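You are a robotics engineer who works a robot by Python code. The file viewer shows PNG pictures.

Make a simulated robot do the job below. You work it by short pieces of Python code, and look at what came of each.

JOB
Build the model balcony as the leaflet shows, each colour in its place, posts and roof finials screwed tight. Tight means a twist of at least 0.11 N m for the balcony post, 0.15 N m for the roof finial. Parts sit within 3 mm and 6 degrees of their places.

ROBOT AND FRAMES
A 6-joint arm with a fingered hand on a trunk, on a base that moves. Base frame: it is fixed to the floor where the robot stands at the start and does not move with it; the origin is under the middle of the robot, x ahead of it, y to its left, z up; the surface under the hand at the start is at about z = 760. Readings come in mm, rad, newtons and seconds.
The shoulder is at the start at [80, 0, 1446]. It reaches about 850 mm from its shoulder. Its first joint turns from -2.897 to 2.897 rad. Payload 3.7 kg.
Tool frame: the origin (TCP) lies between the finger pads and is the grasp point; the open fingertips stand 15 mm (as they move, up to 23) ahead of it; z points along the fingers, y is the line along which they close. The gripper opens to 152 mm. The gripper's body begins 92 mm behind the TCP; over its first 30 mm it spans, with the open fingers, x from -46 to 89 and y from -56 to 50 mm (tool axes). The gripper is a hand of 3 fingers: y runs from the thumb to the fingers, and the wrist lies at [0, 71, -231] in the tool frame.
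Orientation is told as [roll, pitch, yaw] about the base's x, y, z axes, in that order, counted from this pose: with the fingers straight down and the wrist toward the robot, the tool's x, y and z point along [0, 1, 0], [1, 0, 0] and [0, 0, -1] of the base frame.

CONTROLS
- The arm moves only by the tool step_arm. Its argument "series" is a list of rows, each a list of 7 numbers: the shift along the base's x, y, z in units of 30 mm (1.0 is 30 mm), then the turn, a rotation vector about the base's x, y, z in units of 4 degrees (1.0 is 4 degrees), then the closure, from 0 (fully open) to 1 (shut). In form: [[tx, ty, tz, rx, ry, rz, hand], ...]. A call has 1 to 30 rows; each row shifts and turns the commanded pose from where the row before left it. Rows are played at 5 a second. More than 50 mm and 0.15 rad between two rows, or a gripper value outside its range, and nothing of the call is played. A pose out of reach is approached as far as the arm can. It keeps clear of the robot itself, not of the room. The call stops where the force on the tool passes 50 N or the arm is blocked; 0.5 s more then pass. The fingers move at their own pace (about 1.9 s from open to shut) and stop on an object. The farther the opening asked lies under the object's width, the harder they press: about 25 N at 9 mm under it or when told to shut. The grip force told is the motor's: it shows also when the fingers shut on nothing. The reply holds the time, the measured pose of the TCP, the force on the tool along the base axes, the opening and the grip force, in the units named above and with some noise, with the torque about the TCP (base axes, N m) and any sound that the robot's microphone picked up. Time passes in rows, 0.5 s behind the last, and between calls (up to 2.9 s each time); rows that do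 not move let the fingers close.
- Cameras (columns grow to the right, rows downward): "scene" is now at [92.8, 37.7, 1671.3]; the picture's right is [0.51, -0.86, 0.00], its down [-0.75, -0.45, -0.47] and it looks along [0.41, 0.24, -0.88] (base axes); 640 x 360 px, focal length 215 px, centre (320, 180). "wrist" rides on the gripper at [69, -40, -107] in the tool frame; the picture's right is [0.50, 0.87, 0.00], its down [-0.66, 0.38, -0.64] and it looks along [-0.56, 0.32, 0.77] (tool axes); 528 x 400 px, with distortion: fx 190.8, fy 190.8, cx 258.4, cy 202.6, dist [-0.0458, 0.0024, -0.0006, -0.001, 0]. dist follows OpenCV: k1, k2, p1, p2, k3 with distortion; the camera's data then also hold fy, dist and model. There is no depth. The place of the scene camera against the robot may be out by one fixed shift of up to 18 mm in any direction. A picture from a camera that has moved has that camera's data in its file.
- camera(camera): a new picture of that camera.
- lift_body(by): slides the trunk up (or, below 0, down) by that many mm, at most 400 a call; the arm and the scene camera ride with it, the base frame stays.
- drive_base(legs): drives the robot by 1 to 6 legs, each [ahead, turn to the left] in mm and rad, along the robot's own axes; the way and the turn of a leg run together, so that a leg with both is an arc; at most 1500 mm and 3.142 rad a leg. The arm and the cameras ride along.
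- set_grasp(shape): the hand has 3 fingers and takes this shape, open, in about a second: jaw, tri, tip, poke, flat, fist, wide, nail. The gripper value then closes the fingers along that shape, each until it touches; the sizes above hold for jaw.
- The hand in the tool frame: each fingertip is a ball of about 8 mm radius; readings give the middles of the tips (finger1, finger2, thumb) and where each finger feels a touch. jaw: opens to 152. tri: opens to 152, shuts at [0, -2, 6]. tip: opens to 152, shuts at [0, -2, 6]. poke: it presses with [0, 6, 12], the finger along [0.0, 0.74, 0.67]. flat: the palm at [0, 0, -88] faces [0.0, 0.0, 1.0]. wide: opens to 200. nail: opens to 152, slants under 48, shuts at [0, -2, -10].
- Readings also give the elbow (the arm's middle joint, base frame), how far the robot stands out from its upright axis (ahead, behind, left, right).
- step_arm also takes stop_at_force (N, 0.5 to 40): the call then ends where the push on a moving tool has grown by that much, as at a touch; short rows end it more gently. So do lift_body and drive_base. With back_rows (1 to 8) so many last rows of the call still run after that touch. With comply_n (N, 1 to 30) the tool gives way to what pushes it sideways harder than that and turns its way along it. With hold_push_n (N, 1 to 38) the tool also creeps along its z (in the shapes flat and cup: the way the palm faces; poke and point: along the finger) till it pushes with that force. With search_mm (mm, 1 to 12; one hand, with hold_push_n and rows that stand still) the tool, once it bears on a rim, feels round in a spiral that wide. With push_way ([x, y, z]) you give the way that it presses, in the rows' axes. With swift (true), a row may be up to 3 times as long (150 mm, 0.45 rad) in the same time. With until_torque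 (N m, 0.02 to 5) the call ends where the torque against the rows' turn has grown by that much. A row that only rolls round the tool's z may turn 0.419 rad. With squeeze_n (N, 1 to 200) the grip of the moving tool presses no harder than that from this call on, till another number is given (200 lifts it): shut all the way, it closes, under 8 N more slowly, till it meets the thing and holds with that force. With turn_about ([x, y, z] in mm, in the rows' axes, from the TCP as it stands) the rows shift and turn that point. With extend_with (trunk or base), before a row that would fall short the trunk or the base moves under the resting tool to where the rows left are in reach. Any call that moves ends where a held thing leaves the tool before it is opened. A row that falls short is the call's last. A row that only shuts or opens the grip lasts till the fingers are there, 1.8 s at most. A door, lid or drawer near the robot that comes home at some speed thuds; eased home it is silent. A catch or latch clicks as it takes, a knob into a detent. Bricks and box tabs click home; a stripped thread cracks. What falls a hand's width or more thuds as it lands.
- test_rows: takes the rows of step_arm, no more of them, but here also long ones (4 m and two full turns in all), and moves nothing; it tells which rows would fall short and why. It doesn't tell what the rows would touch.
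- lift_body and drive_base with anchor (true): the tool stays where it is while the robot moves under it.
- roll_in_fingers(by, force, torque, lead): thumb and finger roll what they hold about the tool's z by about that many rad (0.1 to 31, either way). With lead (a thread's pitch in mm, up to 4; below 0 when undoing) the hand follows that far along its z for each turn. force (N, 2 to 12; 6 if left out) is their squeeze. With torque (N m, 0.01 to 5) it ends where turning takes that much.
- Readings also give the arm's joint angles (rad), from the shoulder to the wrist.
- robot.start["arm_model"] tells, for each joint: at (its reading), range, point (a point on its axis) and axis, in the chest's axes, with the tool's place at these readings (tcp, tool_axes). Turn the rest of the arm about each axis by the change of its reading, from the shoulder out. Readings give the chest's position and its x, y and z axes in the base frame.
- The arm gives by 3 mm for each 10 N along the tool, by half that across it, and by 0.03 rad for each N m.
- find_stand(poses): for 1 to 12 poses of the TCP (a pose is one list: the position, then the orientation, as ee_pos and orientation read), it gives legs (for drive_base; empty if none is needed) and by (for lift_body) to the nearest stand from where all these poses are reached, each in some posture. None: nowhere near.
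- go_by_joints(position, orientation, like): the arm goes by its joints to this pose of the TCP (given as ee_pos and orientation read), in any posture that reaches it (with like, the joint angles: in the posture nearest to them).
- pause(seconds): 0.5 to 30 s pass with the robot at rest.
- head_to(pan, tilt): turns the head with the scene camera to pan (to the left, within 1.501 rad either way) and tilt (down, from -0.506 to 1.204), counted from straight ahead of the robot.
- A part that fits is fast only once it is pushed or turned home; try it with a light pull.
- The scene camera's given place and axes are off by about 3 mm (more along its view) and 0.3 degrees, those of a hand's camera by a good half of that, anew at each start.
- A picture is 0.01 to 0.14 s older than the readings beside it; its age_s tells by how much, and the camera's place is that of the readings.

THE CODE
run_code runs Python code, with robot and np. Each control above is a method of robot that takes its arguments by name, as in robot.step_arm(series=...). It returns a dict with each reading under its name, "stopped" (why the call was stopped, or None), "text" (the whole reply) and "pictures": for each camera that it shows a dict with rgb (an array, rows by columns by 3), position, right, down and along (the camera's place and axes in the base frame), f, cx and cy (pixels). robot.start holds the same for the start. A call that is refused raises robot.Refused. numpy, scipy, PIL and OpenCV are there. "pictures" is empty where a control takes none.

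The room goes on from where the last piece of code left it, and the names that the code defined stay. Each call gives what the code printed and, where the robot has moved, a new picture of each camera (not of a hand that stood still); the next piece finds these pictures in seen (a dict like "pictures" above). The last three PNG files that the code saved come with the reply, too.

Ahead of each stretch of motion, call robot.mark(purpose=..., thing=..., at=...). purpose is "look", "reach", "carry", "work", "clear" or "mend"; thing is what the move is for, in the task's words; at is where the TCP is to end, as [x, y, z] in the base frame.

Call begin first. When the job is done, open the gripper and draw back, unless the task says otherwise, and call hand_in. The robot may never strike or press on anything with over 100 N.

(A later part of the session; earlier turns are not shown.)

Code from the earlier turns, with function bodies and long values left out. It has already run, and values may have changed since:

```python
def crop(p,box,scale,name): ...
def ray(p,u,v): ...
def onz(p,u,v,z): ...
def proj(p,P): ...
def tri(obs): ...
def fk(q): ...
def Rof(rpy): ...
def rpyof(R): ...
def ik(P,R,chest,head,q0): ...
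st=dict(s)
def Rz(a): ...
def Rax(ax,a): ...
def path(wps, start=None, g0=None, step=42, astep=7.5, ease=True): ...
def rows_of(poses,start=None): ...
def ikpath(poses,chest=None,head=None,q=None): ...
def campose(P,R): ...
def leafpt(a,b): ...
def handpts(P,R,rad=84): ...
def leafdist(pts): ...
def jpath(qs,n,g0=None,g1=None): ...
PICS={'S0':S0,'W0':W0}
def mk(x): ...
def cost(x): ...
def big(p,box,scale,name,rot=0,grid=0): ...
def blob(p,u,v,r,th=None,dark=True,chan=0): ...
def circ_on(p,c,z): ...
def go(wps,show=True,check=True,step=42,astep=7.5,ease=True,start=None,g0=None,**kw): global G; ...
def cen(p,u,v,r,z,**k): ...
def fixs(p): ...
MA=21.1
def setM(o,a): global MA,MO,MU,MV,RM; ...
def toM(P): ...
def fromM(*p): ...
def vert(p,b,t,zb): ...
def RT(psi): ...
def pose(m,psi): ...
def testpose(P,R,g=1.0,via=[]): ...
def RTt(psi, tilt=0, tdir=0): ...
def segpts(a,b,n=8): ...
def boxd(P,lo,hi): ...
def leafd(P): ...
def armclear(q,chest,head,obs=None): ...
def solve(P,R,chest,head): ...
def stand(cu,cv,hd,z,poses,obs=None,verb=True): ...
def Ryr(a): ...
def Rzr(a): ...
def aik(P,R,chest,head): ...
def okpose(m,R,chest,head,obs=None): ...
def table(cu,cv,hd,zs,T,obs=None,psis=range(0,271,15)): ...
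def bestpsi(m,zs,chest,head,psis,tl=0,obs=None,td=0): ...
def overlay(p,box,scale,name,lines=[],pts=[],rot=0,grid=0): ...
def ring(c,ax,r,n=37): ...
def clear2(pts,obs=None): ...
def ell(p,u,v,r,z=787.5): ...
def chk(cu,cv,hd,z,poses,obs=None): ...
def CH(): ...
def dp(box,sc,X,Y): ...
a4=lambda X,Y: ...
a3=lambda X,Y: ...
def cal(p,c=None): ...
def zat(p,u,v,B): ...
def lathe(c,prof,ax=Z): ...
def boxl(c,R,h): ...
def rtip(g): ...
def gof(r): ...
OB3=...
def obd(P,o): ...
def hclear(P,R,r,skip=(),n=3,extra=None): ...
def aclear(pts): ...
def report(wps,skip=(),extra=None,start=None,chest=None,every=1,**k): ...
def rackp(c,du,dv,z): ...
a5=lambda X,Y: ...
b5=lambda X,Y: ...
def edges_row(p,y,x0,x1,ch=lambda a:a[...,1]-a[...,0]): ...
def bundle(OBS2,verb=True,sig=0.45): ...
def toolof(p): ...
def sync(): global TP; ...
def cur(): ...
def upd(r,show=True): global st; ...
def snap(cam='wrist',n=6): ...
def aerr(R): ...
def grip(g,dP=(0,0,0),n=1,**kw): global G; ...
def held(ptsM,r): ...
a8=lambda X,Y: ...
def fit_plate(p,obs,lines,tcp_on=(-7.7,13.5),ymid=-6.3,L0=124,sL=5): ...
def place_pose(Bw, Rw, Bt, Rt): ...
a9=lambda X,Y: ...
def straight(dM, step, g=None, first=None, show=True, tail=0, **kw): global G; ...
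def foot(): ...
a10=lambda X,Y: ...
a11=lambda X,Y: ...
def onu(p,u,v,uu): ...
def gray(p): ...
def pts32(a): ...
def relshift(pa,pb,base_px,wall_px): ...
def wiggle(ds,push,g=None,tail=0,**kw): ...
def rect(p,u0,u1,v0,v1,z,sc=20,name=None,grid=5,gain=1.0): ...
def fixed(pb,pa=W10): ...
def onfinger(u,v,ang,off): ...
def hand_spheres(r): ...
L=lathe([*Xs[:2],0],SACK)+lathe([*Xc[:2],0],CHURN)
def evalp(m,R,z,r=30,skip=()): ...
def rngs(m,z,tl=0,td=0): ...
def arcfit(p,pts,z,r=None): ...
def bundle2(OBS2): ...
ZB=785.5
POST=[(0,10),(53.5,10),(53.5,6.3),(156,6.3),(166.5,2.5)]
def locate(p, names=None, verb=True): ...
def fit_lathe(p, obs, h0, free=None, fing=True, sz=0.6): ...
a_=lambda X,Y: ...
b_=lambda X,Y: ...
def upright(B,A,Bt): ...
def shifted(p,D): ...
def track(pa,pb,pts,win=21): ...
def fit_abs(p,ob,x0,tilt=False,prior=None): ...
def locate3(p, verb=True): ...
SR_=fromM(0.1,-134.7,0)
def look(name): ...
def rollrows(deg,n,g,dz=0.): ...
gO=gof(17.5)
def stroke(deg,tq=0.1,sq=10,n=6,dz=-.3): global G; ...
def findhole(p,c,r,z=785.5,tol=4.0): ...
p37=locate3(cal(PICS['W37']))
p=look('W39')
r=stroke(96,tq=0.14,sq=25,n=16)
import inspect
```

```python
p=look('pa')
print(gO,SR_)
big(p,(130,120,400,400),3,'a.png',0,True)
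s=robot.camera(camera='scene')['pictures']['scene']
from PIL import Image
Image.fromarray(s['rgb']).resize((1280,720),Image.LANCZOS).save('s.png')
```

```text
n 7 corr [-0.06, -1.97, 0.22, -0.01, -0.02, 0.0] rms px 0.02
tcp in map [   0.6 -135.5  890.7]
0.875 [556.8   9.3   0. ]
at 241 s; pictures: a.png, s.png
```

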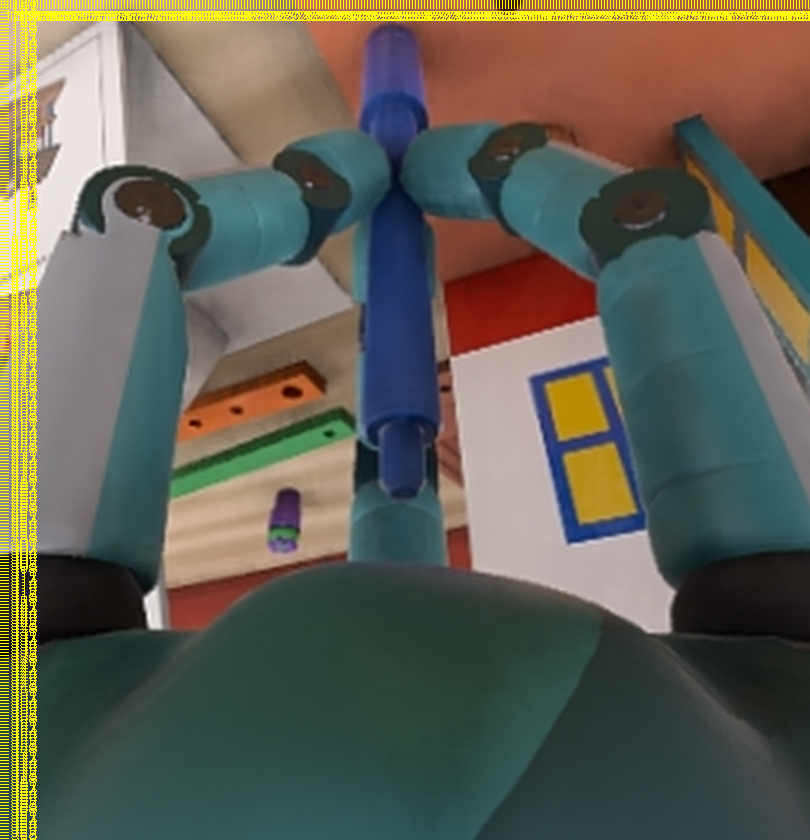

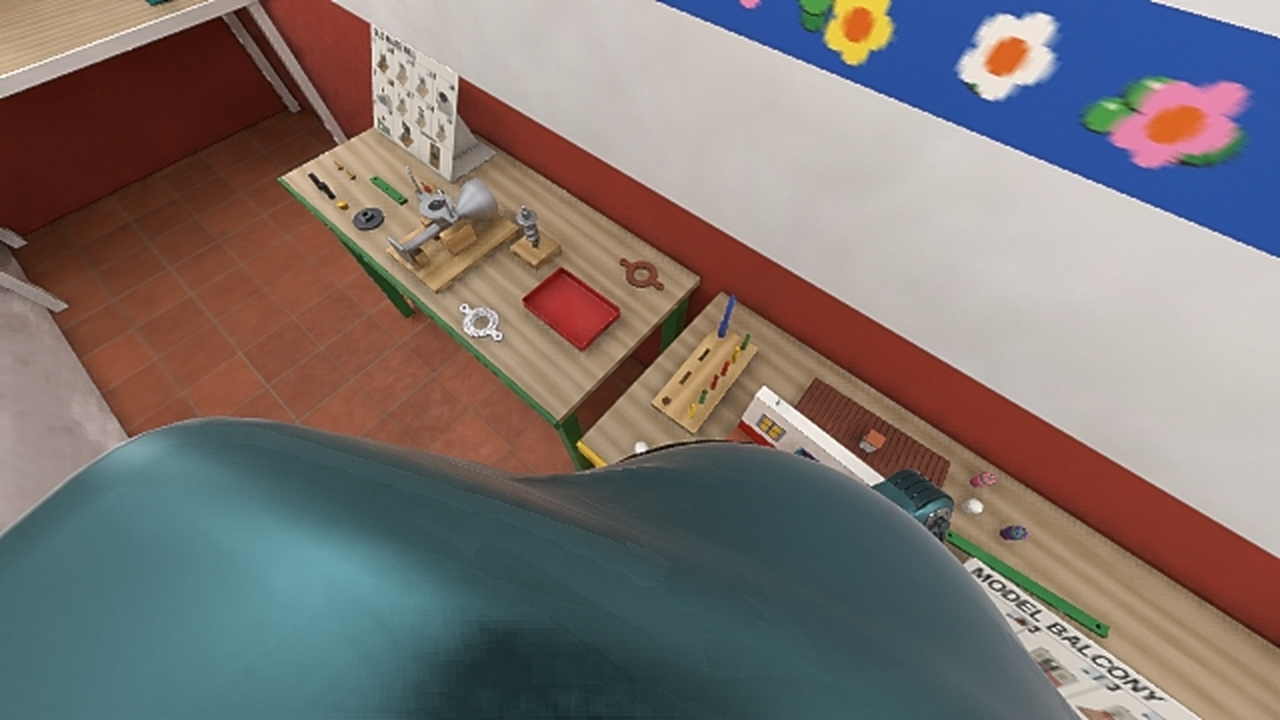

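```python
print(zat(p,263.5,285.3,SR_))
big(p,(243,245,285,295),14,'a0.png',0,5)
robot.mark(purpose='work',thing='balcony post',at=cur()[0].round().tolist())
for i in range(4):
    r=stroke(96,tq=.14,sq=25)
    if r['stopped']:break
p=look('pb');big(p,(243,245,285,295),14,'a.png',0,5)
```

```text
(np.float64(956.5), np.float64(0.3))
t 246.2 gf 17.3 24.9 Tz -0.02 -0.06 F [-0.8, 1.6, 0.3] psi 53 [  -1.2 -133.1  891.4] stopped in row 6: the torque grew by the amount asked; the commanded pose is now the measured one 
n 9 corr [0.63, -1.57, -0.39, 0.0, -0.05, -0.03] rms px 0.05
tcp in map [  -0.6 -134.6  891. ]
at 246 s; pictures: scene, wrist, a0.png, a.png
```

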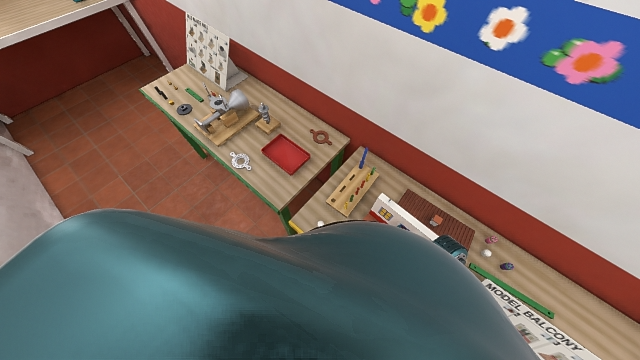

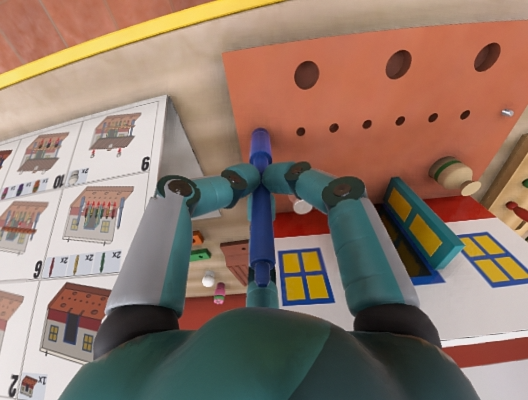

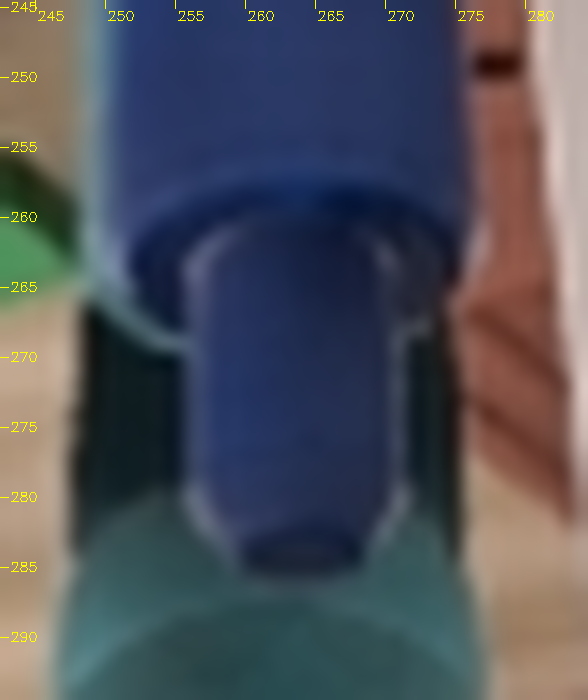

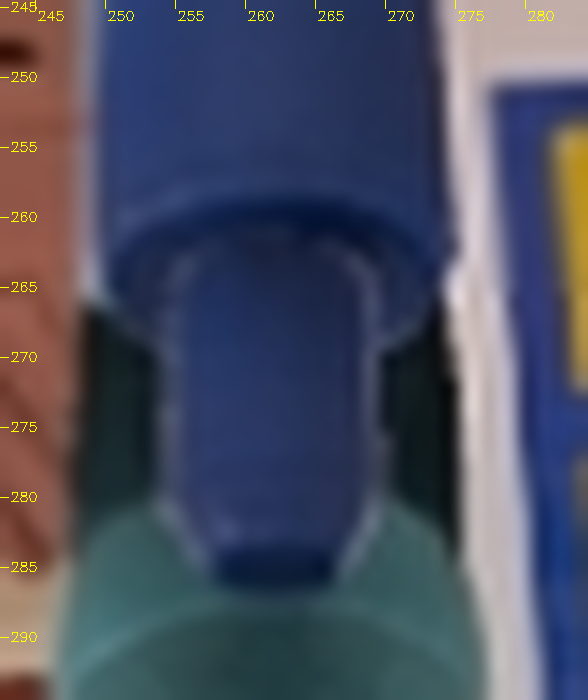

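```python
print(r['text'])
print(zat(p,261.8,286,SR_))
def nudge(deg,n=3,tq=.25,tail=3):
    r=upd(robot.step_arm(series=rollrows(-deg,n,1,0)+[[0,0,0,0,0,0,1]]*tail,until_torque=tq),False)
    print('t',r['time_s'],'gf',r['grasp_force'],'T',r['ft_torque'],'F',r['force'],'psi %.1f'%(np.degrees(rpyof(cur()[1])[2])-MA),r['stopped'],r.get('sound',''))
    return r
r=nudge(8,4)
print(r['text'])
```

```text
time_s: 246.2
ee_pos: [555.5, 9.0, 891.2]
orientation: [-0.009, -0.001, 1.286]
force: [-0.8, 1.6, 0.3]
ft_torque: [0.02, -0.08, -0.06]
gripper_width: 10.1
grasp_force: 24.9
shape: tip
fingertips: [[8.2, 5.2, 5.4], [-10.8, 6.8, 5.7], [-0.3, -10.0, 5.0]]
touch: [[3.9, 3.4, 4.8], [-7.6, 4.5, 5.9], [-0.6, -5.6, 5.6]]
joint angles: [0.648, 0.113, 0.0, 1.531, -0.695, -1.77, -1.438]
elbow: [313.7, 90.7, 1133.6]
joints allow a turn about the tool's z of: [0.349, -1.396]
trunk travel left (down, up): [-833.0, 7.0]
robot x, y, heading: [173.9, 48.3, 0.59]
stands out: [409.0, 268.0, 304.0, 304.0]
chest position: [171.0, 52.8, 1472.2]
chest axes: [[0.83, 0.5577, 0.0008], [-0.5577, 0.83, -0.0008], [-0.0011, 0.0002, 1.0]]
head pan, tilt: [0.541, 1.077]
stopped in row 6: the torque grew by the amount asked; the commanded pose is now the measured one
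(np.float64(956.1), np.float64(0.5))
t 248.9 gf 24.7 T [0.0, -0.06, 0.15] F [-2.1, 2.3, 0.1] psi 44.9 None 
time_s: 248.9
ee_pos: [555.5, 9.5, 891.1]
orientation: [-0.004, 0.004, 1.148]
force: [-2.1, 2.3, 0.1]
mean force: [-2.23, 1.42, -0.01]
ft_torque: [0.0, -0.06, 0.15]
gripper_width: 10.1
grasp_force: 24.7
shape: tip
fingertips: [[7.9, 4.9, 4.7], [-12.1, 7.3, 5.9], [-0.3, -10.0, 5.0]]
touch: [[3.5, 2.5, 4.5], [-8.1, 3.2, 5.9], [-1.6, -5.8, 5.1]]
joint angles: [0.653, 0.141, 0.0, 1.494, -0.681, -1.848, -1.33]
elbow: [324.7, 93.9, 1141.6]
joints allow a turn about the tool's z of: [0.349, -1.571]
trunk travel left (down, up): [-833.0, 7.0]
robot x, y, heading: [173.9, 48.3, 0.59]
stands out: [417.0, 268.0, 304.0, 304.0]
chest position: [172.0, 51.7, 1473.1]
chest axes: [[0.83, 0.5577, 0.0002], [-0.5577, 0.83, -0.0004], [-0.0003, 0.0002, 1.0]]
head pan, tilt: [0.541, 1.077]
at 249 s; pictures: scene, wrist
```

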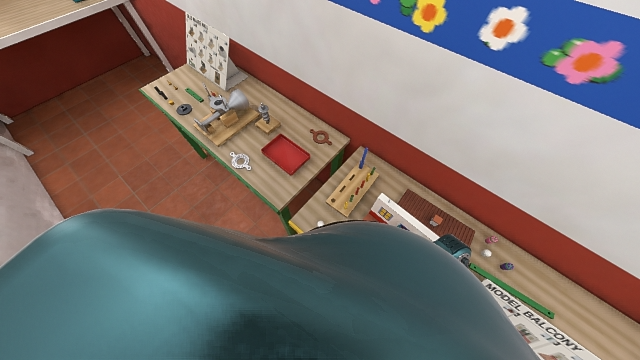

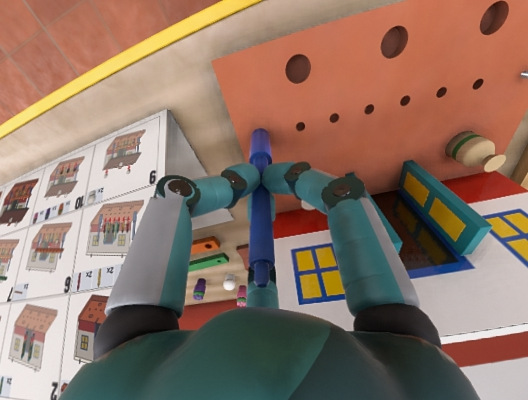

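```python
T=[]
for i in range(3):
    r=robot.pause(seconds=.5);T.append(r['ft_torque'])
print(np.array(T),np.mean(T,0))
p=look('pc')
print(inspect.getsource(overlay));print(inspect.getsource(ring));print(POST)
B=SR_.copy()
L=[ring(np.array([B[0],B[1],ZB]),10),ring(np.array([B[0],B[1],ZB+55]),10)]
big(p,(235,118,285,178),14,'a.png',0,5)
overlay(p,(235,118,285,178),14,'b.png',L,[],5)
```

```text
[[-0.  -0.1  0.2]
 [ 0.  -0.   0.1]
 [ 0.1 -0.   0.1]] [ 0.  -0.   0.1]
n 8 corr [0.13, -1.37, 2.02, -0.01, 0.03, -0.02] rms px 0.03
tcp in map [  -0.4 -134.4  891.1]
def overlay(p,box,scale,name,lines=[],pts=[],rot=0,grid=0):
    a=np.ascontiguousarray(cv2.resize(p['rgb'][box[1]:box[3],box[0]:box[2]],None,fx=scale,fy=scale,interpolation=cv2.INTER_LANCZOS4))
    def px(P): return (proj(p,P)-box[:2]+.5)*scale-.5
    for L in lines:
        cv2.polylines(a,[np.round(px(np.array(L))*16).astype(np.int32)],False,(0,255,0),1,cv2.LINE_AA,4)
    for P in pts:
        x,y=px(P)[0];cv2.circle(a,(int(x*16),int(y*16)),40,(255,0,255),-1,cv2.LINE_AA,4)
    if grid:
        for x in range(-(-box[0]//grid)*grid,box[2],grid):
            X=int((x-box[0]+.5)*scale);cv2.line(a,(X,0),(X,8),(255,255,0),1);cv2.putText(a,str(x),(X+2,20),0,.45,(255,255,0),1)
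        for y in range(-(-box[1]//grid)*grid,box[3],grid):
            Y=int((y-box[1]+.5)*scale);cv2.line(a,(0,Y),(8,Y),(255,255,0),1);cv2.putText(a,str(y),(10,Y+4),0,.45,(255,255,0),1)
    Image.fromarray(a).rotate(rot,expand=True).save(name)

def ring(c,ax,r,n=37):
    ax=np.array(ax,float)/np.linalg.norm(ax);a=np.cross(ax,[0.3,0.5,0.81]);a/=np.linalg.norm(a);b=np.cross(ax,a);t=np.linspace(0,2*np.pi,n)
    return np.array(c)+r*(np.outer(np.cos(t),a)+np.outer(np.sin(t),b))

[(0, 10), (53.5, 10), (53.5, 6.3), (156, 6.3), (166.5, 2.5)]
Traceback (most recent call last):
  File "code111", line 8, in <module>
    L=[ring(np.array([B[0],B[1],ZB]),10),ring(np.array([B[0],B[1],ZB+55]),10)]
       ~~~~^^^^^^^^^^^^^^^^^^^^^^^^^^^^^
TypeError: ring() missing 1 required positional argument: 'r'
at 250 s; pictures: scene, wrist
```

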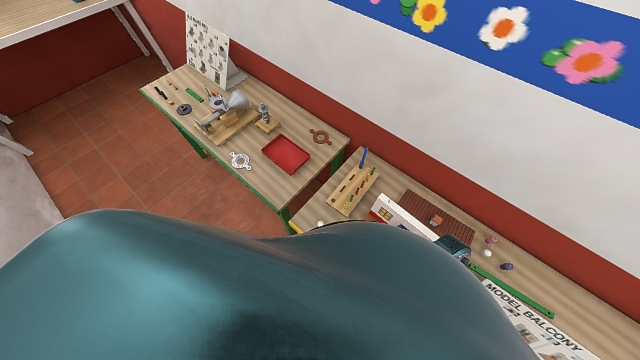

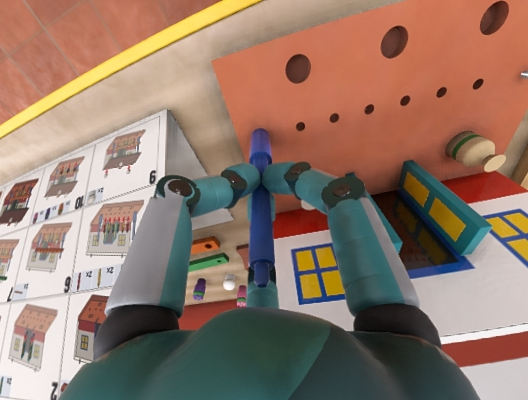

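```python
print(T)
L=[ring([B[0],B[1],ZB],[0,0,1],10),ring([B[0],B[1],ZB+55],[0,0,1],10),ring([B[0],B[1],ZB+3],[0,0,1],10)]
big(p,(235,118,285,178),14,'a.png',0,5)
overlay(p,(235,118,285,178),14,'b.png',L,[],0,5)
```

```text
[[-0.01, -0.05, 0.16], [0.01, -0.02, 0.12], [0.05, -0.03, 0.11]]
at 250 s; pictures: a.png, b.png
```

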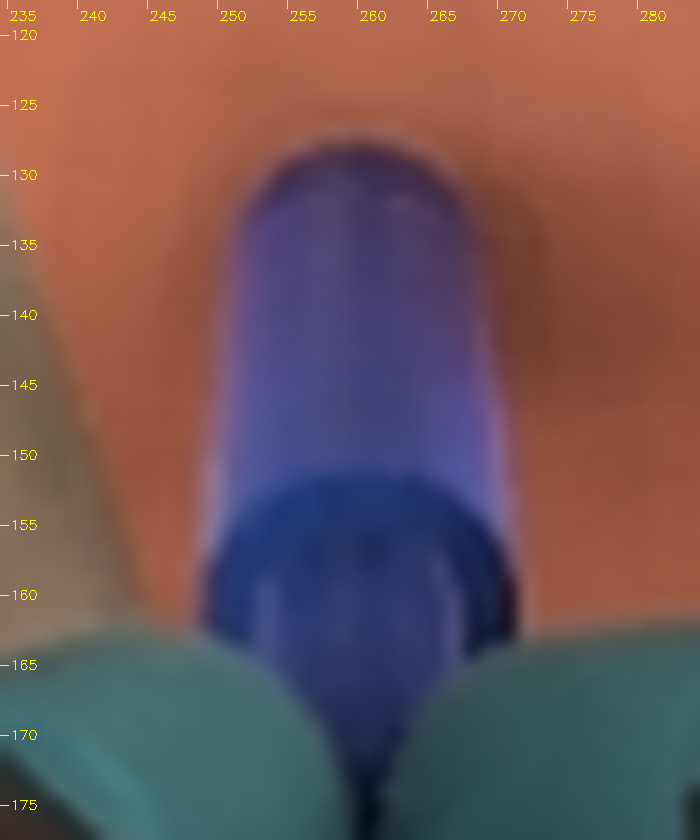

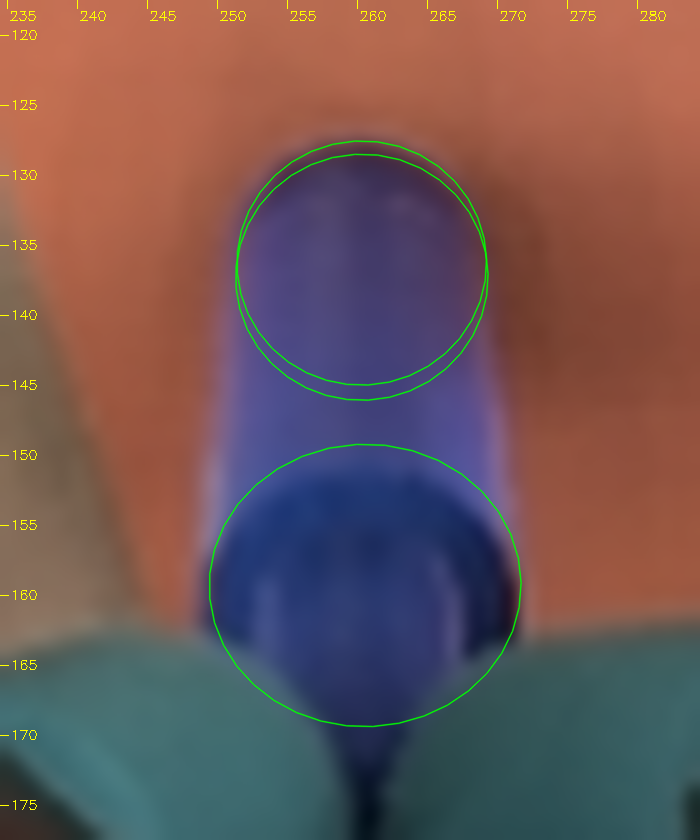

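```python
r=nudge(4,2,tq=.12,tail=2)
def tz(n=3):
    T=[robot.pause(seconds=.5)['ft_torque'][2] for i in range(n)];print(T,round(np.mean(T),3));return np.mean(T)
print(r['fingertips']);tz(2)
```

```text
t 251.7 gf 24.8 T [0.01, -0.03, 0.14] F [-2.6, 1.0, -0.5] psi 41.0 None 
[[8.9, 4.7, 4.6], [-12.1, 7.3, 5.9], [-0.3, -10.5, 5.0]]
[0.15, 0.14] 0.145
at 253 s; pictures: scene, wrist
```

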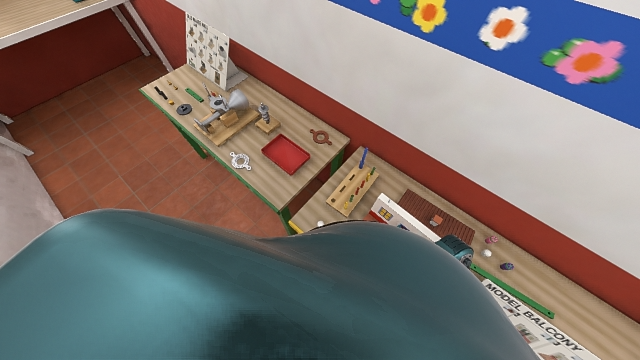

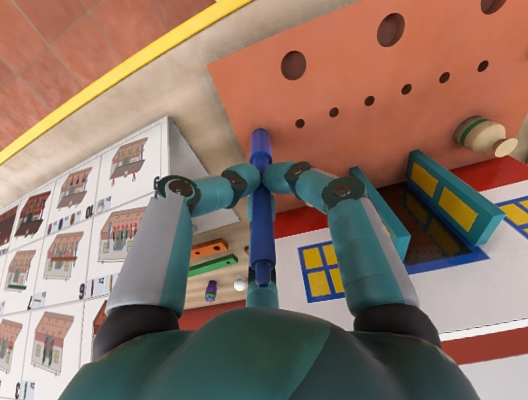

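```python
r=nudge(10,4,tq=.08,tail=2)
print(r['fingertips'],r['touch']);tz(2)
```

```text
t 254.8 gf 25.2 T [0.03, 0.06, 0.2] F [-1.3, 1.3, -0.3] psi 31.3 None 
[[10.4, 6.0, 5.6], [-11.0, 6.0, 5.0], [-0.3, -10.5, 5.0]] [[5.1, 3.4, 5.4], [-5.8, 4.5, 4.7], [0.1, -4.7, 4.9]]
[0.16, 0.15] 0.155
at 256 s; pictures: scene, wrist
```

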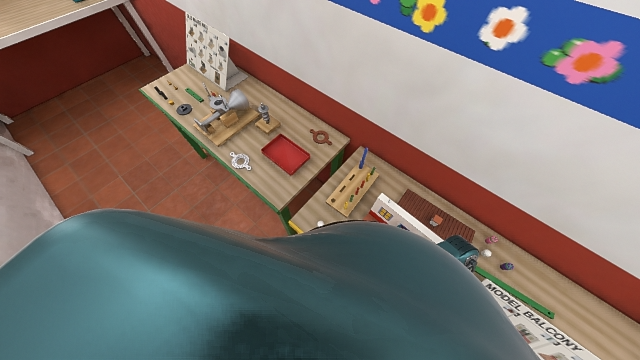

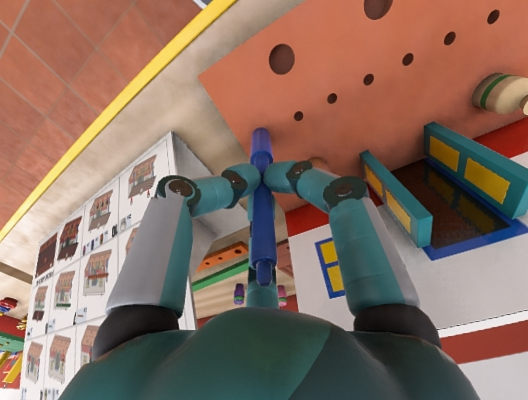

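```python
OB3['postR']=('c',(0,-134.6),7,785,956);OB3['postRb']=('c',(0,-134.6),10,785,845)
for z in (1475,1440,1400,1370,1350,1320,1290):
    print(z,'post2',rngs((290,336.5,872),z),'| lifted',rngs((290,336.5,915),z),'| stud',rngs((0,134.6,891),z),'| hover',rngs((0,134.6,910),z))
```

```text
1475 post2 - | lifted - | stud 90-180,210-280 | hover 100-180,210-280
1440 post2 - | lifted - | stud 100-180,210-280 | hover 110-180,210-280
1400 post2 - | lifted - | stud 120-180,210-280 | hover 120-180,210-270
1370 post2 - | lifted 180-190,220-230 | stud 120-180,210-270 | hover 130-180,210-260
1350 post2 - | lifted 170-190,220-240 | stud 130-180,210-260 | hover 130-180,210-260
1320 post2 180-190,220-230 | lifted 160-190,220-250 | stud 140-180,210-250 | hover 150-180,210-250
1290 post2 170-190,220-250 | lifted 160-190,220-260 | stud 150-180,210-240 | hover 160-170,220-230
at 256 s; pictures: none, as the robot has not moved
```

```python
g34=gof(34)
for z in (1005,1012,1020,1030):
    print(z,[evalp((290,336.5,z),RT(ps),1472.5) for ps in (170,175,180,185,190)])
wps=[(fromM(0,-92,912),RT(38),g34),(fromM(12,20,972),RT(85),g34),(fromM(120,225,1012),RT(145),g34),(fromM(290,336.5,1022),RT(182),g34)]
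report(wps,g0=g34,step=45,astep=8.3)
```

```text
1005 ['   OUT   ', '   OUT   ', '   OUT   ', '-0.02/e371/a265', '0.05/e368/a265']
1012 ['   OUT   ', '   OUT   ', '-0.01/e372/a272', '0.06/e368/a272', '0.11/e365/a272']
1020 ['   OUT   ', '-0.01/e374/a280', '0.08/e368/a280', '0.13/e365/a280', '0.17/e362/a278']
1030 ['-0.01/e375/a290', '0.09/e369/a290', '0.15/e365/a290', '0.20/e363/a285', '0.23/e361/a281']
[  -0.7 -112.2  901.9] lim -0.01 e150 (130, 'wsR') [(13, 'postR', 'f2_2'), (46, 'postRb', 'f2_2')]
[  0.7 -81.7 917.5] lim -0.05 e141 (158, 'wsR') [(23, 'postR', 'f2_2'), (49, 'wall', 'f1_1')]
[  1.3 -60.  929.8] lim -0.06 e132 (172, 'wall') [(29, 'postR', 'f2_1'), (45, 'shR', 'f1_2')]
[  1.4 -42.  940.8] lim -0.06 e125 (184, 'wall') [(39, 'postR', 'f2_1'), (45, 'shR', 'f1_2')]
[  1.8 -26.1 950.5] lim -0.05 e118 (193, 'wsL') [(50, 'postR', 'f2_1'), (53, 'shR', 'f1_2')]
[  3.4 -10.6 959.2] lim -0.03 e113 (197, 'wsL') [(58, 'wall', 'f1_1'), (62, 'postR', 'f2_1')]
[  7.3   6.1 966.9] lim -0.01 e110 (201, 'wsL') [(60, 'wall', 'f1_1'), (65, 'shL', 'f1_2')]
[ 14.2  25.7 973.9] lim 0.01 e112 (206, 'wsL') [(58, 'wall', 'f1_2'), (68, 'shL', 'f1_2')]
[ 23.6  48.1 980.4] lim 0.03 e118 (210, 'wsL') [(56, 'wall', 'f1_2'), (65, 'wsL', 'f1_1')]
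[ 34.8  72.6 986.6] lim 0.05 e126 (215, 'wsL') [(50, 'wsL', 'f1_1'), (53, 'wall', 'f1_2')]
[ 47.7  98.7 992.4] lim 0.08 e138 (222, 'wsL') [(42, 'wsL', 'f1_2'), (49, 'wall', 'f1_2')]
[ 61.9 126.  997.8] lim 0.12 e152 (228, 'wsL') [(43, 'wall', 'f1_2'), (46, 'wsL', 'f1_2')]
[  77.3  153.9 1002.6] lim 0.16 e167 (233, 'wsL') [(23, 'wsL', 'f2_2'), (36, 'wall', 'f2_2')]
[  93.5  182.  1006.8] lim 0.22 e184 (237, 'wsL') [(27, 'wsL', 'f2_2'), (34, 'wall', 'f2_2')]
[ 110.4  209.9 1010.3] lim 0.28 e200 (240, 'wsL') [(46, 'wall', 'f2_2'), (55, 'wsL', 'f2_2')]
[ 128.8  236.8 1013.2] lim 0.36 e217 (242, 'wsL') [(70, 'wall', 'f2_2'), (89, 'wsL', 'f2_2')]
[ 155.4  261.5 1015.9] lim 0.46 e240 (242, 'wsL') [(88, 'wall', 'f0_2'), (104, 'wsL', 'f0_2')]
[ 189.4  284.2 1018.2] lim 0.58 e268 (243, 'wsL') [(106, 'wall', 'f0_2'), (107, 'post2', 'f2_2')]
[ 228.7  305.7 1020.1] lim 0.57 e302 (249, 'wsL') [(80, 'post2', 'f2_2'), (133, 'wall', 'f0_2')]
[ 270.7  326.9 1021.5] lim 0.38 e342 (268, 'wsL') [(74, 'post2', 'f2_2'), (164, 'y2', 'f0_2')]
[ 290.   336.5 1022. ] lim 0.11 e366 (282, 'post2') [(78, 'post2', 'f0_2'), (165, 'g2', 'f0_2')]
at 256 s; pictures: none, as the robot has not moved
```

```python
wps=[(fromM(0,-94,902),RT(48),g34),(fromM(10,10,955),RT(100),g34),(fromM(100,235,1010),RT(155),g34),(fromM(290,336.5,1022),RT(182),g34)]
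report(wps,g0=g34,step=45,astep=8.3)
```

```text
[  -0.9 -124.3  893.3] lim 0.05 e152 (120, 'wsR') [(15, 'postR', 'f2_2'), (38, 'postRb', 'f2_2')]
[  -0.5 -106.   898.2] lim 0.07 e142 (134, 'wsR') [(11, 'postR', 'f2_2'), (41, 'postRb', 'f2_2')]
[  0.2 -89.1 903.8] lim 0.08 e133 (148, 'wall') [(13, 'postR', 'f2_2'), (47, 'wall', 'f1_1')]
[  0.4 -74.  910.3] lim 0.11 e124 (157, 'wall') [(13, 'postR', 'f2_0'), (39, 'shR', 'f1_2')]
[ -0.  -60.  917.6] lim 0.13 e114 (167, 'wall') [(13, 'postR', 'f2_1'), (33, 'shR', 'f1_2')]
[ -0.3 -46.5 925.4] lim 0.15 e105 (178, 'wall') [(19, 'postR', 'f2_1'), (37, 'shR', 'f1_2')]
[  0.1 -32.8 933.5] lim 0.18 e97 (188, 'wsL') [(30, 'postR', 'f2_1'), (44, 'shR', 'f1_2')]
[  1.9 -18.3 941.7] lim 0.20 e90 (193, 'wsL') [(44, 'postR', 'f2_1'), (55, 'shR', 'f1_2')]
[  5.8  -2.4 949.7] lim 0.22 e86 (198, 'wsL') [(55, 'shL', 'f1_2'), (60, 'wall', 'f1_1')]
[ 12.3  16.  957.3] lim 0.24 e87 (202, 'wsL') [(57, 'shL', 'f1_2'), (61, 'wall', 'f1_1')]
[ 21.4  39.5 965.5] lim 0.25 e92 (207, 'wsL') [(60, 'wall', 'f1_1'), (65, 'shL', 'f1_2')]
[ 32.5  67.9 974.2] lim 0.25 e102 (212, 'wsL') [(56, 'wsL', 'f1_1'), (57, 'wall', 'f1_2')]
[ 45.   99.7 983. ] lim 0.25 e116 (220, 'wsL') [(49, 'wall', 'f2_2'), (53, 'wsL', 'f1_2')]
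[ 58.5 133.5 991.3] lim 0.26 e134 (229, 'wsL') [(36, 'wsL', 'f2_2'), (38, 'wall', 'f2_2')]
[ 72.3 167.8 998.8] lim 0.28 e153 (238, 'wsL') [(23, 'wsL', 'f2_2'), (32, 'wall', 'f2_2')]
[  85.9  201.2 1005.1] lim 0.32 e171 (245, 'wsL') [(39, 'wall', 'f2_2'), (47, 'wsL', 'f2_2')]
[  98.8  232.2 1009.7] lim 0.37 e187 (249, 'wsL') [(65, 'wall', 'f2_2'), (81, 'wsL', 'f2_2')]
[ 116.3  259.  1013. ] lim 0.42 e207 (251, 'wsL') [(88, 'wall', 'f0_2'), (108, 'wsL', 'f0_2')]
[ 144.9  281.1 1016.1] lim 0.50 e233 (249, 'wsL') [(101, 'wall', 'f0_2'), (118, 'wsL', 'f0_2')]
[ 181.9  299.6 1018.8] lim 0.59 e264 (248, 'wsL') [(103, 'post2', 'f2_2'), (116, 'wall', 'f0_2')]
[ 224.3  315.6 1020.7] lim 0.53 e300 (252, 'wsL') [(79, 'post2', 'f2_2'), (139, 'wall', 'f0_2')]
[ 269.5  330.1 1021.9] lim 0.39 e342 (269, 'wsL') [(74, 'post2', 'f2_2'), (164, 'y2', 'f0_2')]
[ 290.   336.5 1022. ] lim 0.11 e366 (282, 'post2') [(78, 'post2', 'f0_2'), (165, 'g2', 'f0_2')]
at 256 s; pictures: none, as the robot has not moved
```

```python
robot.mark(purpose='clear',thing='balcony post',at=fromM(0,-94,902).round().tolist())
r=grip(g34,n=0)
print(r['fingertips'],r['ft_torque'])
robot.mark(purpose='reach',thing='balcony post',at=fromM(290,336.5,880).round().tolist())
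wps=[(fromM(0,-94,902),RT(46),g34),(fromM(10,10,957),RT(98),g34),(fromM(95,235,1012),RT(155),g34),(fromM(290,336.5,1022),RT(182),g34)]
r=go(wps,step=45,astep=8.3)
PICS['p2h']=snap();p=cal(PICS['p2h'])
Image.fromarray(p['rgb']).resize((1056,800),Image.LANCZOS).save('a.png')
```

```text
t 257.6 M [   0.5 -135.1  890.6] F [-0.1  0.4 -0.3] T [0.01, 0.04, -0.01] w 51.1 gf 0.0 stop: None
    mean force: [-0.39, 0.33, 0.25] | fingertips: [[29.2, 17.1, 6.1], [-30.1, 17.3, 6.1], [-0.2, -34.5, 6.3]]
[[29.2, 17.1, 6.1], [-30.1, 17.3, 6.1], [-0.2, -34.5, 6.3]] [0.0, 0.04, -0.01]
t 262.8 M [ 289.   336.6 1021.1] F [ 0.1 -0.3  0. ] T [0.03, -0.01, 0.02] w 51.2 gf 0.0 stop: None
    fingertips: [[29.2, 17.1, 6.1], [-30.1, 17.3, 6.1], [-0.2, -34.5, 6.3]]
at 263 s; pictures: scene, wrist, a.png
```

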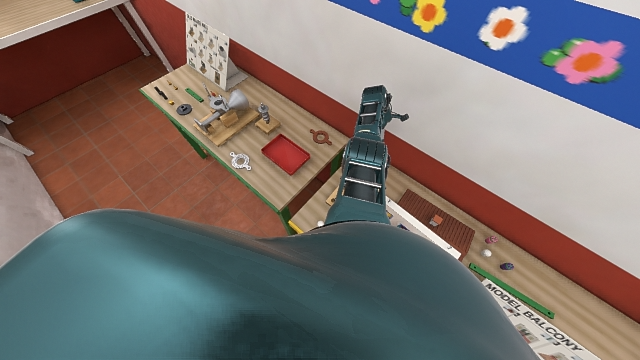

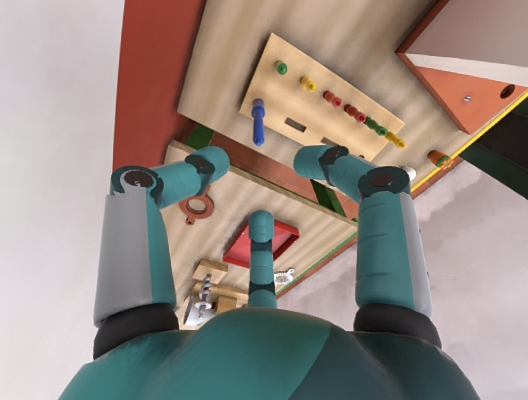

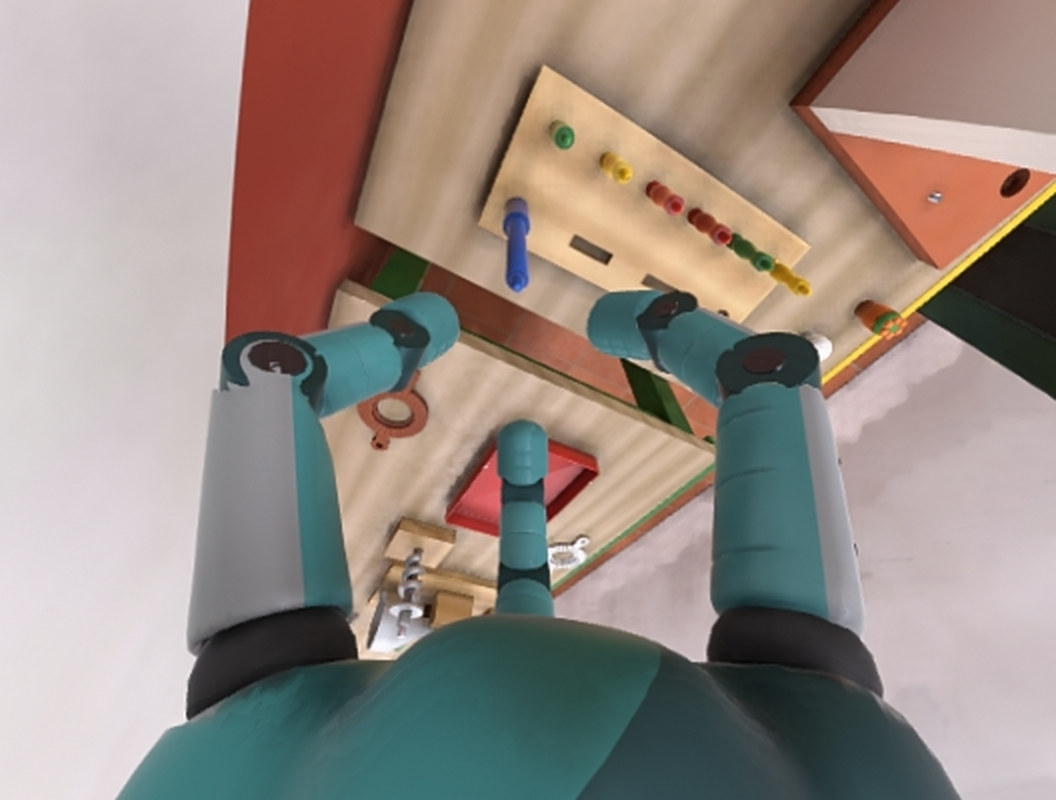

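```python
big(p,(238,50,328,155),9,'a.png',0,5)
big(p,(315,80,415,155),10,'b.png',0,5)
print(toM(onz(p,178,110,759)),toM(onz(p,205,3,759)))
print(toM(onz(p,259,141,934)),toM(onz(p,467.5,98.5,793.5)))
```

```text
[407.  422.9 759. ] [419.1 265.9 759. ]
[290.6 335.7 934. ] [  6.6 136.7 793.5]
at 263 s; pictures: a.png, b.png
```

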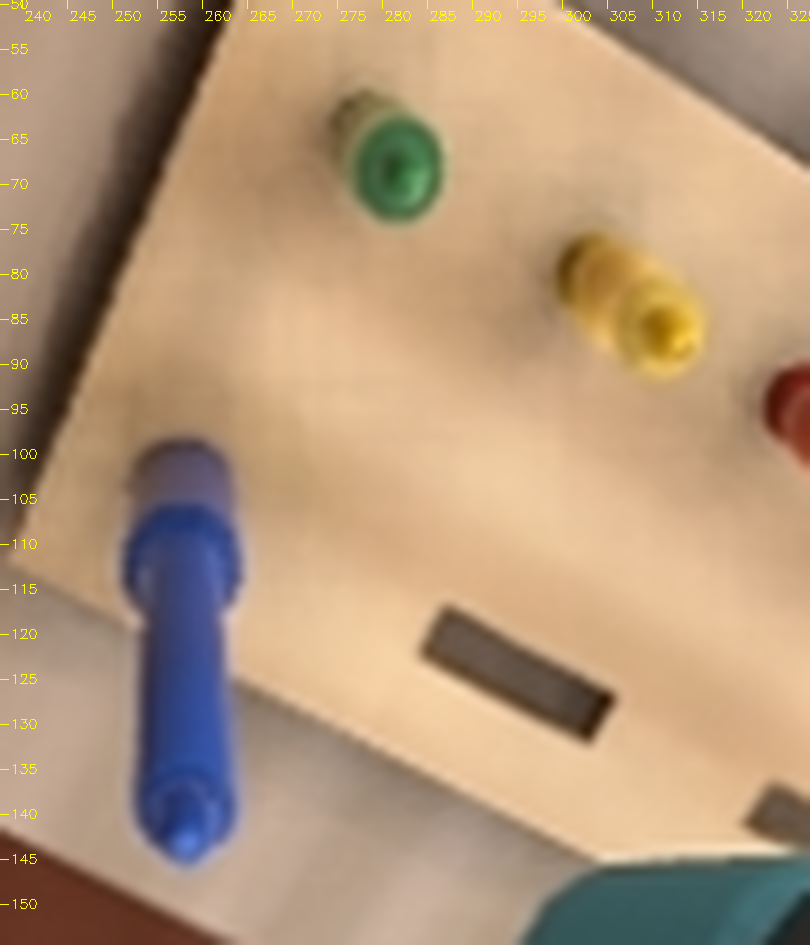

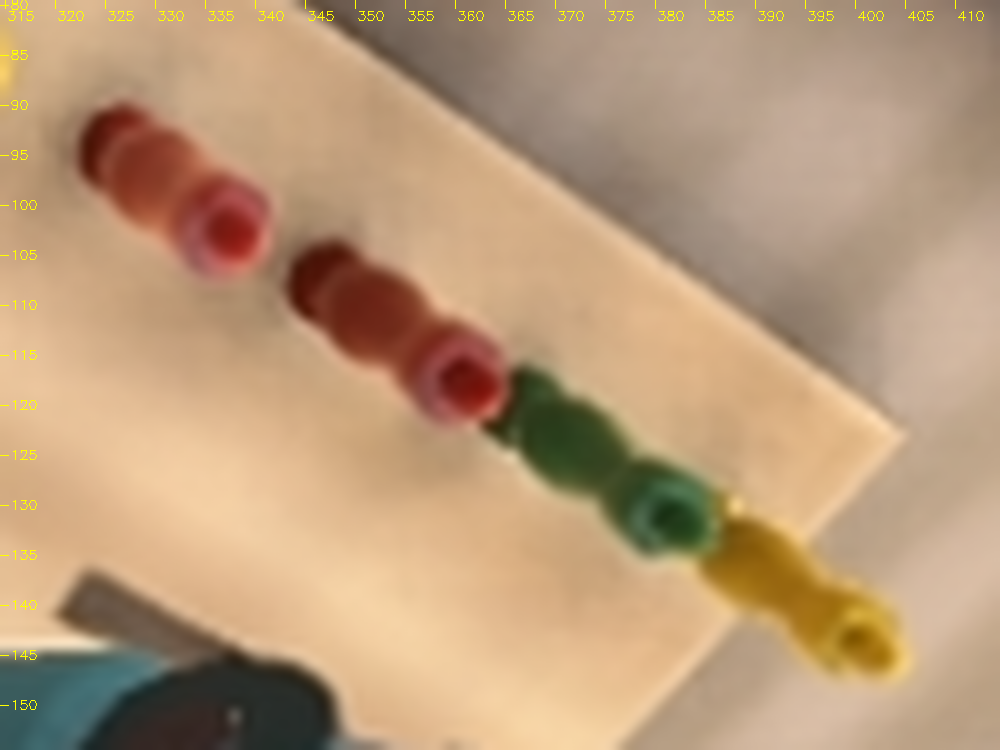

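```python
print('tip',toM(onz(p,258.2,143.3,934)),'sh',toM(onz(p,258.2,139.3,922)),'collar',toM(onz(p,257.8,112.2,822)),'foot',toM(onz(p,257.8,104,776)))
BP={'g2':((281.8,68.4),(281.9,68.7)),'y2':((310.8,86.3),(311.6,86.7)),'r2':((336.6,102.0),(338.3,102.8)),'r1':((360.0,117.0),(362.2,118.4)),'g1':((380.7,130.2),(383.3,131.9)),'y1':((399.3,142.6),(402,144.6))}
for k,(a,b) in BP.items(): print(k,toM(onz(p,*a,835)),toM(onz(p,*b,844)))
print(toM(cur()[0]),toM(toolof(PICS['p2h'])[0]),st['trunk travel left (down, up)'])
```

```text
tip [290.  338.3 934. ] sh [289.7 338.7 922. ] collar [290.7 337.5 822. ] foot [291.  336.6 776. ]
g2 [294.3 273.1 835. ] [295.3 273.1 844. ]
y2 [249.6 268.9 835. ] [251.  268.7 844. ]
r2 [205.9 264.1 835. ] [207.1 263.7 844. ]
r1 [161.3 259.8 835. ] [162.4 259.7 844. ]
g1 [117.8 255.2 835. ] [118.9 255.1 844. ]
y1 [ 74. 251. 835.] [ 75.2 251.1 844. ]
[ 289.   336.6 1021.1] [ 289.   336.6 1021.1] [-833.0, 7.0]
at 263 s; pictures: none, as the robot has not moved
```

```python
OB3['room']=('b',(470,0,1000),(50,1500,1000),4.5)
r=upd(robot.lift_body(by=-141))
PICS['p2g']=snap();p=cal(PICS['p2g'])
big(p,(200,110,330,330),4,'a.png',0,10)
```

```text
t 265.0 M [289.2 337.4 880.4] F [0.6 0.1 0.3] T [0.05, 0.0, 0.03] w 51.2 gf 0.1 stop: None
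    fingertips: [[29.2, 17.1, 6.1], [-30.1, 17.3, 6.1], [-0.2, -34.5, 6.3]]
at 265 s; pictures: scene, wrist, a.png
```

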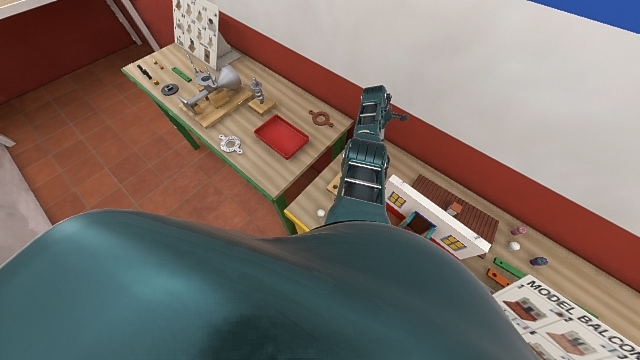

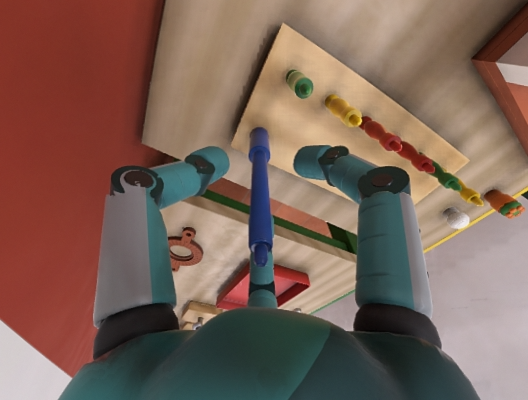

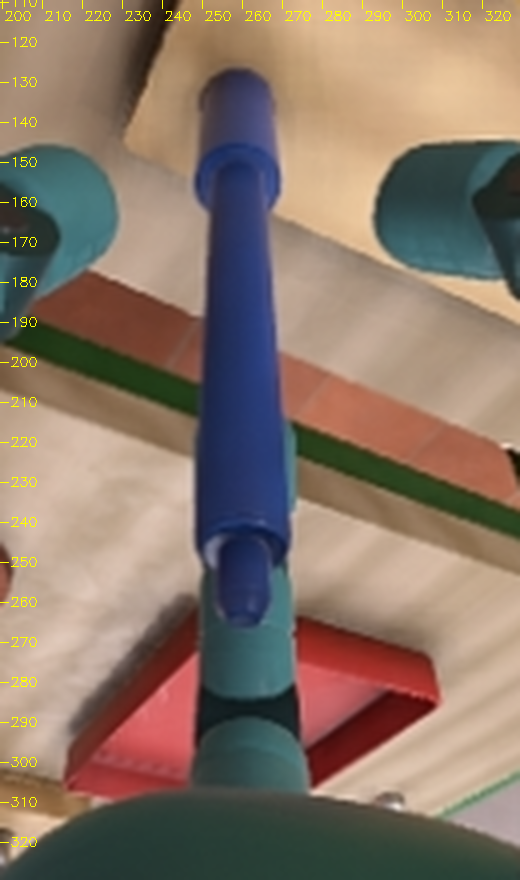

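```python
P,R=toolof(PICS['p2g']);print(toM(P),np.degrees((R[:,2]@RM)[:2]))
print('tip',toM(onz(p,260.3,264.6,934)),'collar',toM(onz(p,258.9,155.5,822)),'foot',toM(onz(p,258.6,135.5,776)))
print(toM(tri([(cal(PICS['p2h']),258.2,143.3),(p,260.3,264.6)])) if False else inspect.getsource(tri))
```

```text
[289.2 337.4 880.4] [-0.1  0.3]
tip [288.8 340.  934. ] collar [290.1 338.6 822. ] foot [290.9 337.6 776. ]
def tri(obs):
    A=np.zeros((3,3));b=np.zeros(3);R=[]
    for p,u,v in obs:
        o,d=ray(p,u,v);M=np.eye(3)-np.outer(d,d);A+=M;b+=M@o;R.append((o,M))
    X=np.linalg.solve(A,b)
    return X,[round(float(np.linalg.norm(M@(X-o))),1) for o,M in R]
at 265 s; pictures: none, as the robot has not moved
```

```python
r=upd(robot.step_arm(series=[[*(RM@np.array([.3,1.8,0])/30).tolist(),0,0,0,gof(22)],[0,0,0,0,0,0,1]],squeeze_n=12));G=1
wps=[(fromM(190,300,1018),RT(181),1),(fromM(60,215,985),RT(180),1),(fromM(0,134.6,958),RT(178),1)]
ex=np.array([[0,0,z,10] for z in (60,80,100,116)])
c,h=CH();c2=c.copy();c2[2]+=141;P,R=cur()
report(wps,skip=('post2',),extra=ex,start=(P+[0,0,141],R),chest=c2)
```

```text
t 267.1 M [289.7 338.8 880.3] F [-0.9 -0.4  0.3] T [-0.02, 0.03, 0.01] w 9.1 gf 12.8 stop: None
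    fingertips: [[8.4, 4.2, 4.3], [-13.9, 7.9, 6.6], [0.2, -10.8, 6.3]] | touch: [[1.3, 2.7, 5.9], [-9.6, 3.8, 6.4], [-0.7, -5.7, 6.1]]
[ 267.8  331.9 1021.1] lim 0.40 e340 (153, 'room') [(66, 'room', 'f2_1'), (74, 'g2', 'held')]
[ 228.9  317.7 1020. ] lim 0.40 e302 (193, 'room') [(65, 'y2', 'held'), (69, 'r2', 'held')]
[ 192.   301.  1018.1] lim 0.38 e267 (231, 'room') [(55, 'r2', 'held'), (64, 'r1', 'held')]
[ 155.9  282.3 1013.6] lim 0.37 e232 (240, 'wsL') [(45, 'r1', 'held'), (58, 'g1', 'held')]
[ 120.   261.9 1005. ] lim 0.37 e196 (241, 'wsL') [(34, 'g1', 'held'), (43, 'r1', 'held')]
[ 86.6 239.  994.5] lim 0.37 e159 (242, 'wsL') [(26, 'y1', 'held'), (31, 'g1', 'held')]
[ 57.9 212.8 984.2] lim 0.35 e122 (241, 'wsL') [(29, 'y1', 'held'), (56, 'g1', 'held')]
[ 32.5 183.1 974.1] lim 0.34 e86 (239, 'wsL') [(59, 'wall', 'f2_1'), (59, 'y1', 'held')]
[  9.3 150.3 963.1] lim 0.30 e49 (240, 'wsL') [(52, 'base', 'held'), (55, 'sackP', 'held')]
[ -0.  134.6 958. ] lim 0.27 e32 (242, 'wsL') [(46, 'base', 'held'), (52, 'sackP', 'held')]
at 267 s; pictures: scene, wrist
```

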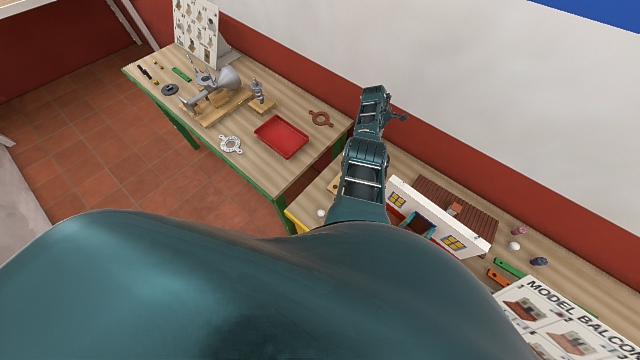

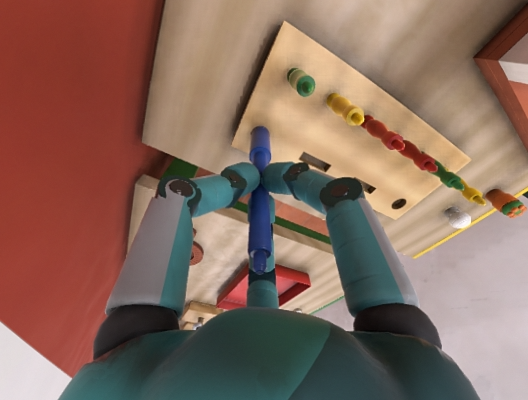

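```python
robot.mark(purpose='carry',thing='balcony post',at=fromM(0,134.6,906).round().tolist())
r=upd(robot.lift_body(by=141))
del OB3['post2']
if r['gripper_width']>7 and not r['stopped']:
    r=go([(fromM(190,300,1020),RT(181),1),(fromM(55,212,995),RT(180),1),(fromM(0,134.6,958),RT(178),1)])
PICS['p2s']=snap();p=cal(PICS['p2s'])
big(p,(215,90,310,290),5,'a.png',0,10)
```

```text
t 269.4 M [ 289.2  338.4 1019.3] F [-0.4 -0.  -0.3] T [-0.01, -0.02, 0.02] w 9.7 gf 12.0 stop: None
    fingertips: [[7.8, 4.3, 5.5], [-13.0, 7.8, 5.0], [-0.3, -10.6, 5.1]] | touch: [[2.0, 2.5, 5.3], [-7.9, 3.8, 5.6], [-1.9, -5.2, 4.2]]
t 271.9 M [ -0.1 134.1 959.6] F [ 0.7  0.9 -0.2] T [0.0, 0.01, 0.0] w 9.7 gf 12.2 stop: None
    fingertips: [[7.8, 4.3, 5.5], [-13.0, 7.8, 5.0], [-0.3, -10.6, 5.1]] | touch: [[2.0, 2.7, 5.2], [-8.6, 3.9, 4.9], [-0.9, -4.7, 4.3]]
at 272 s; pictures: scene, wrist, a.png
```

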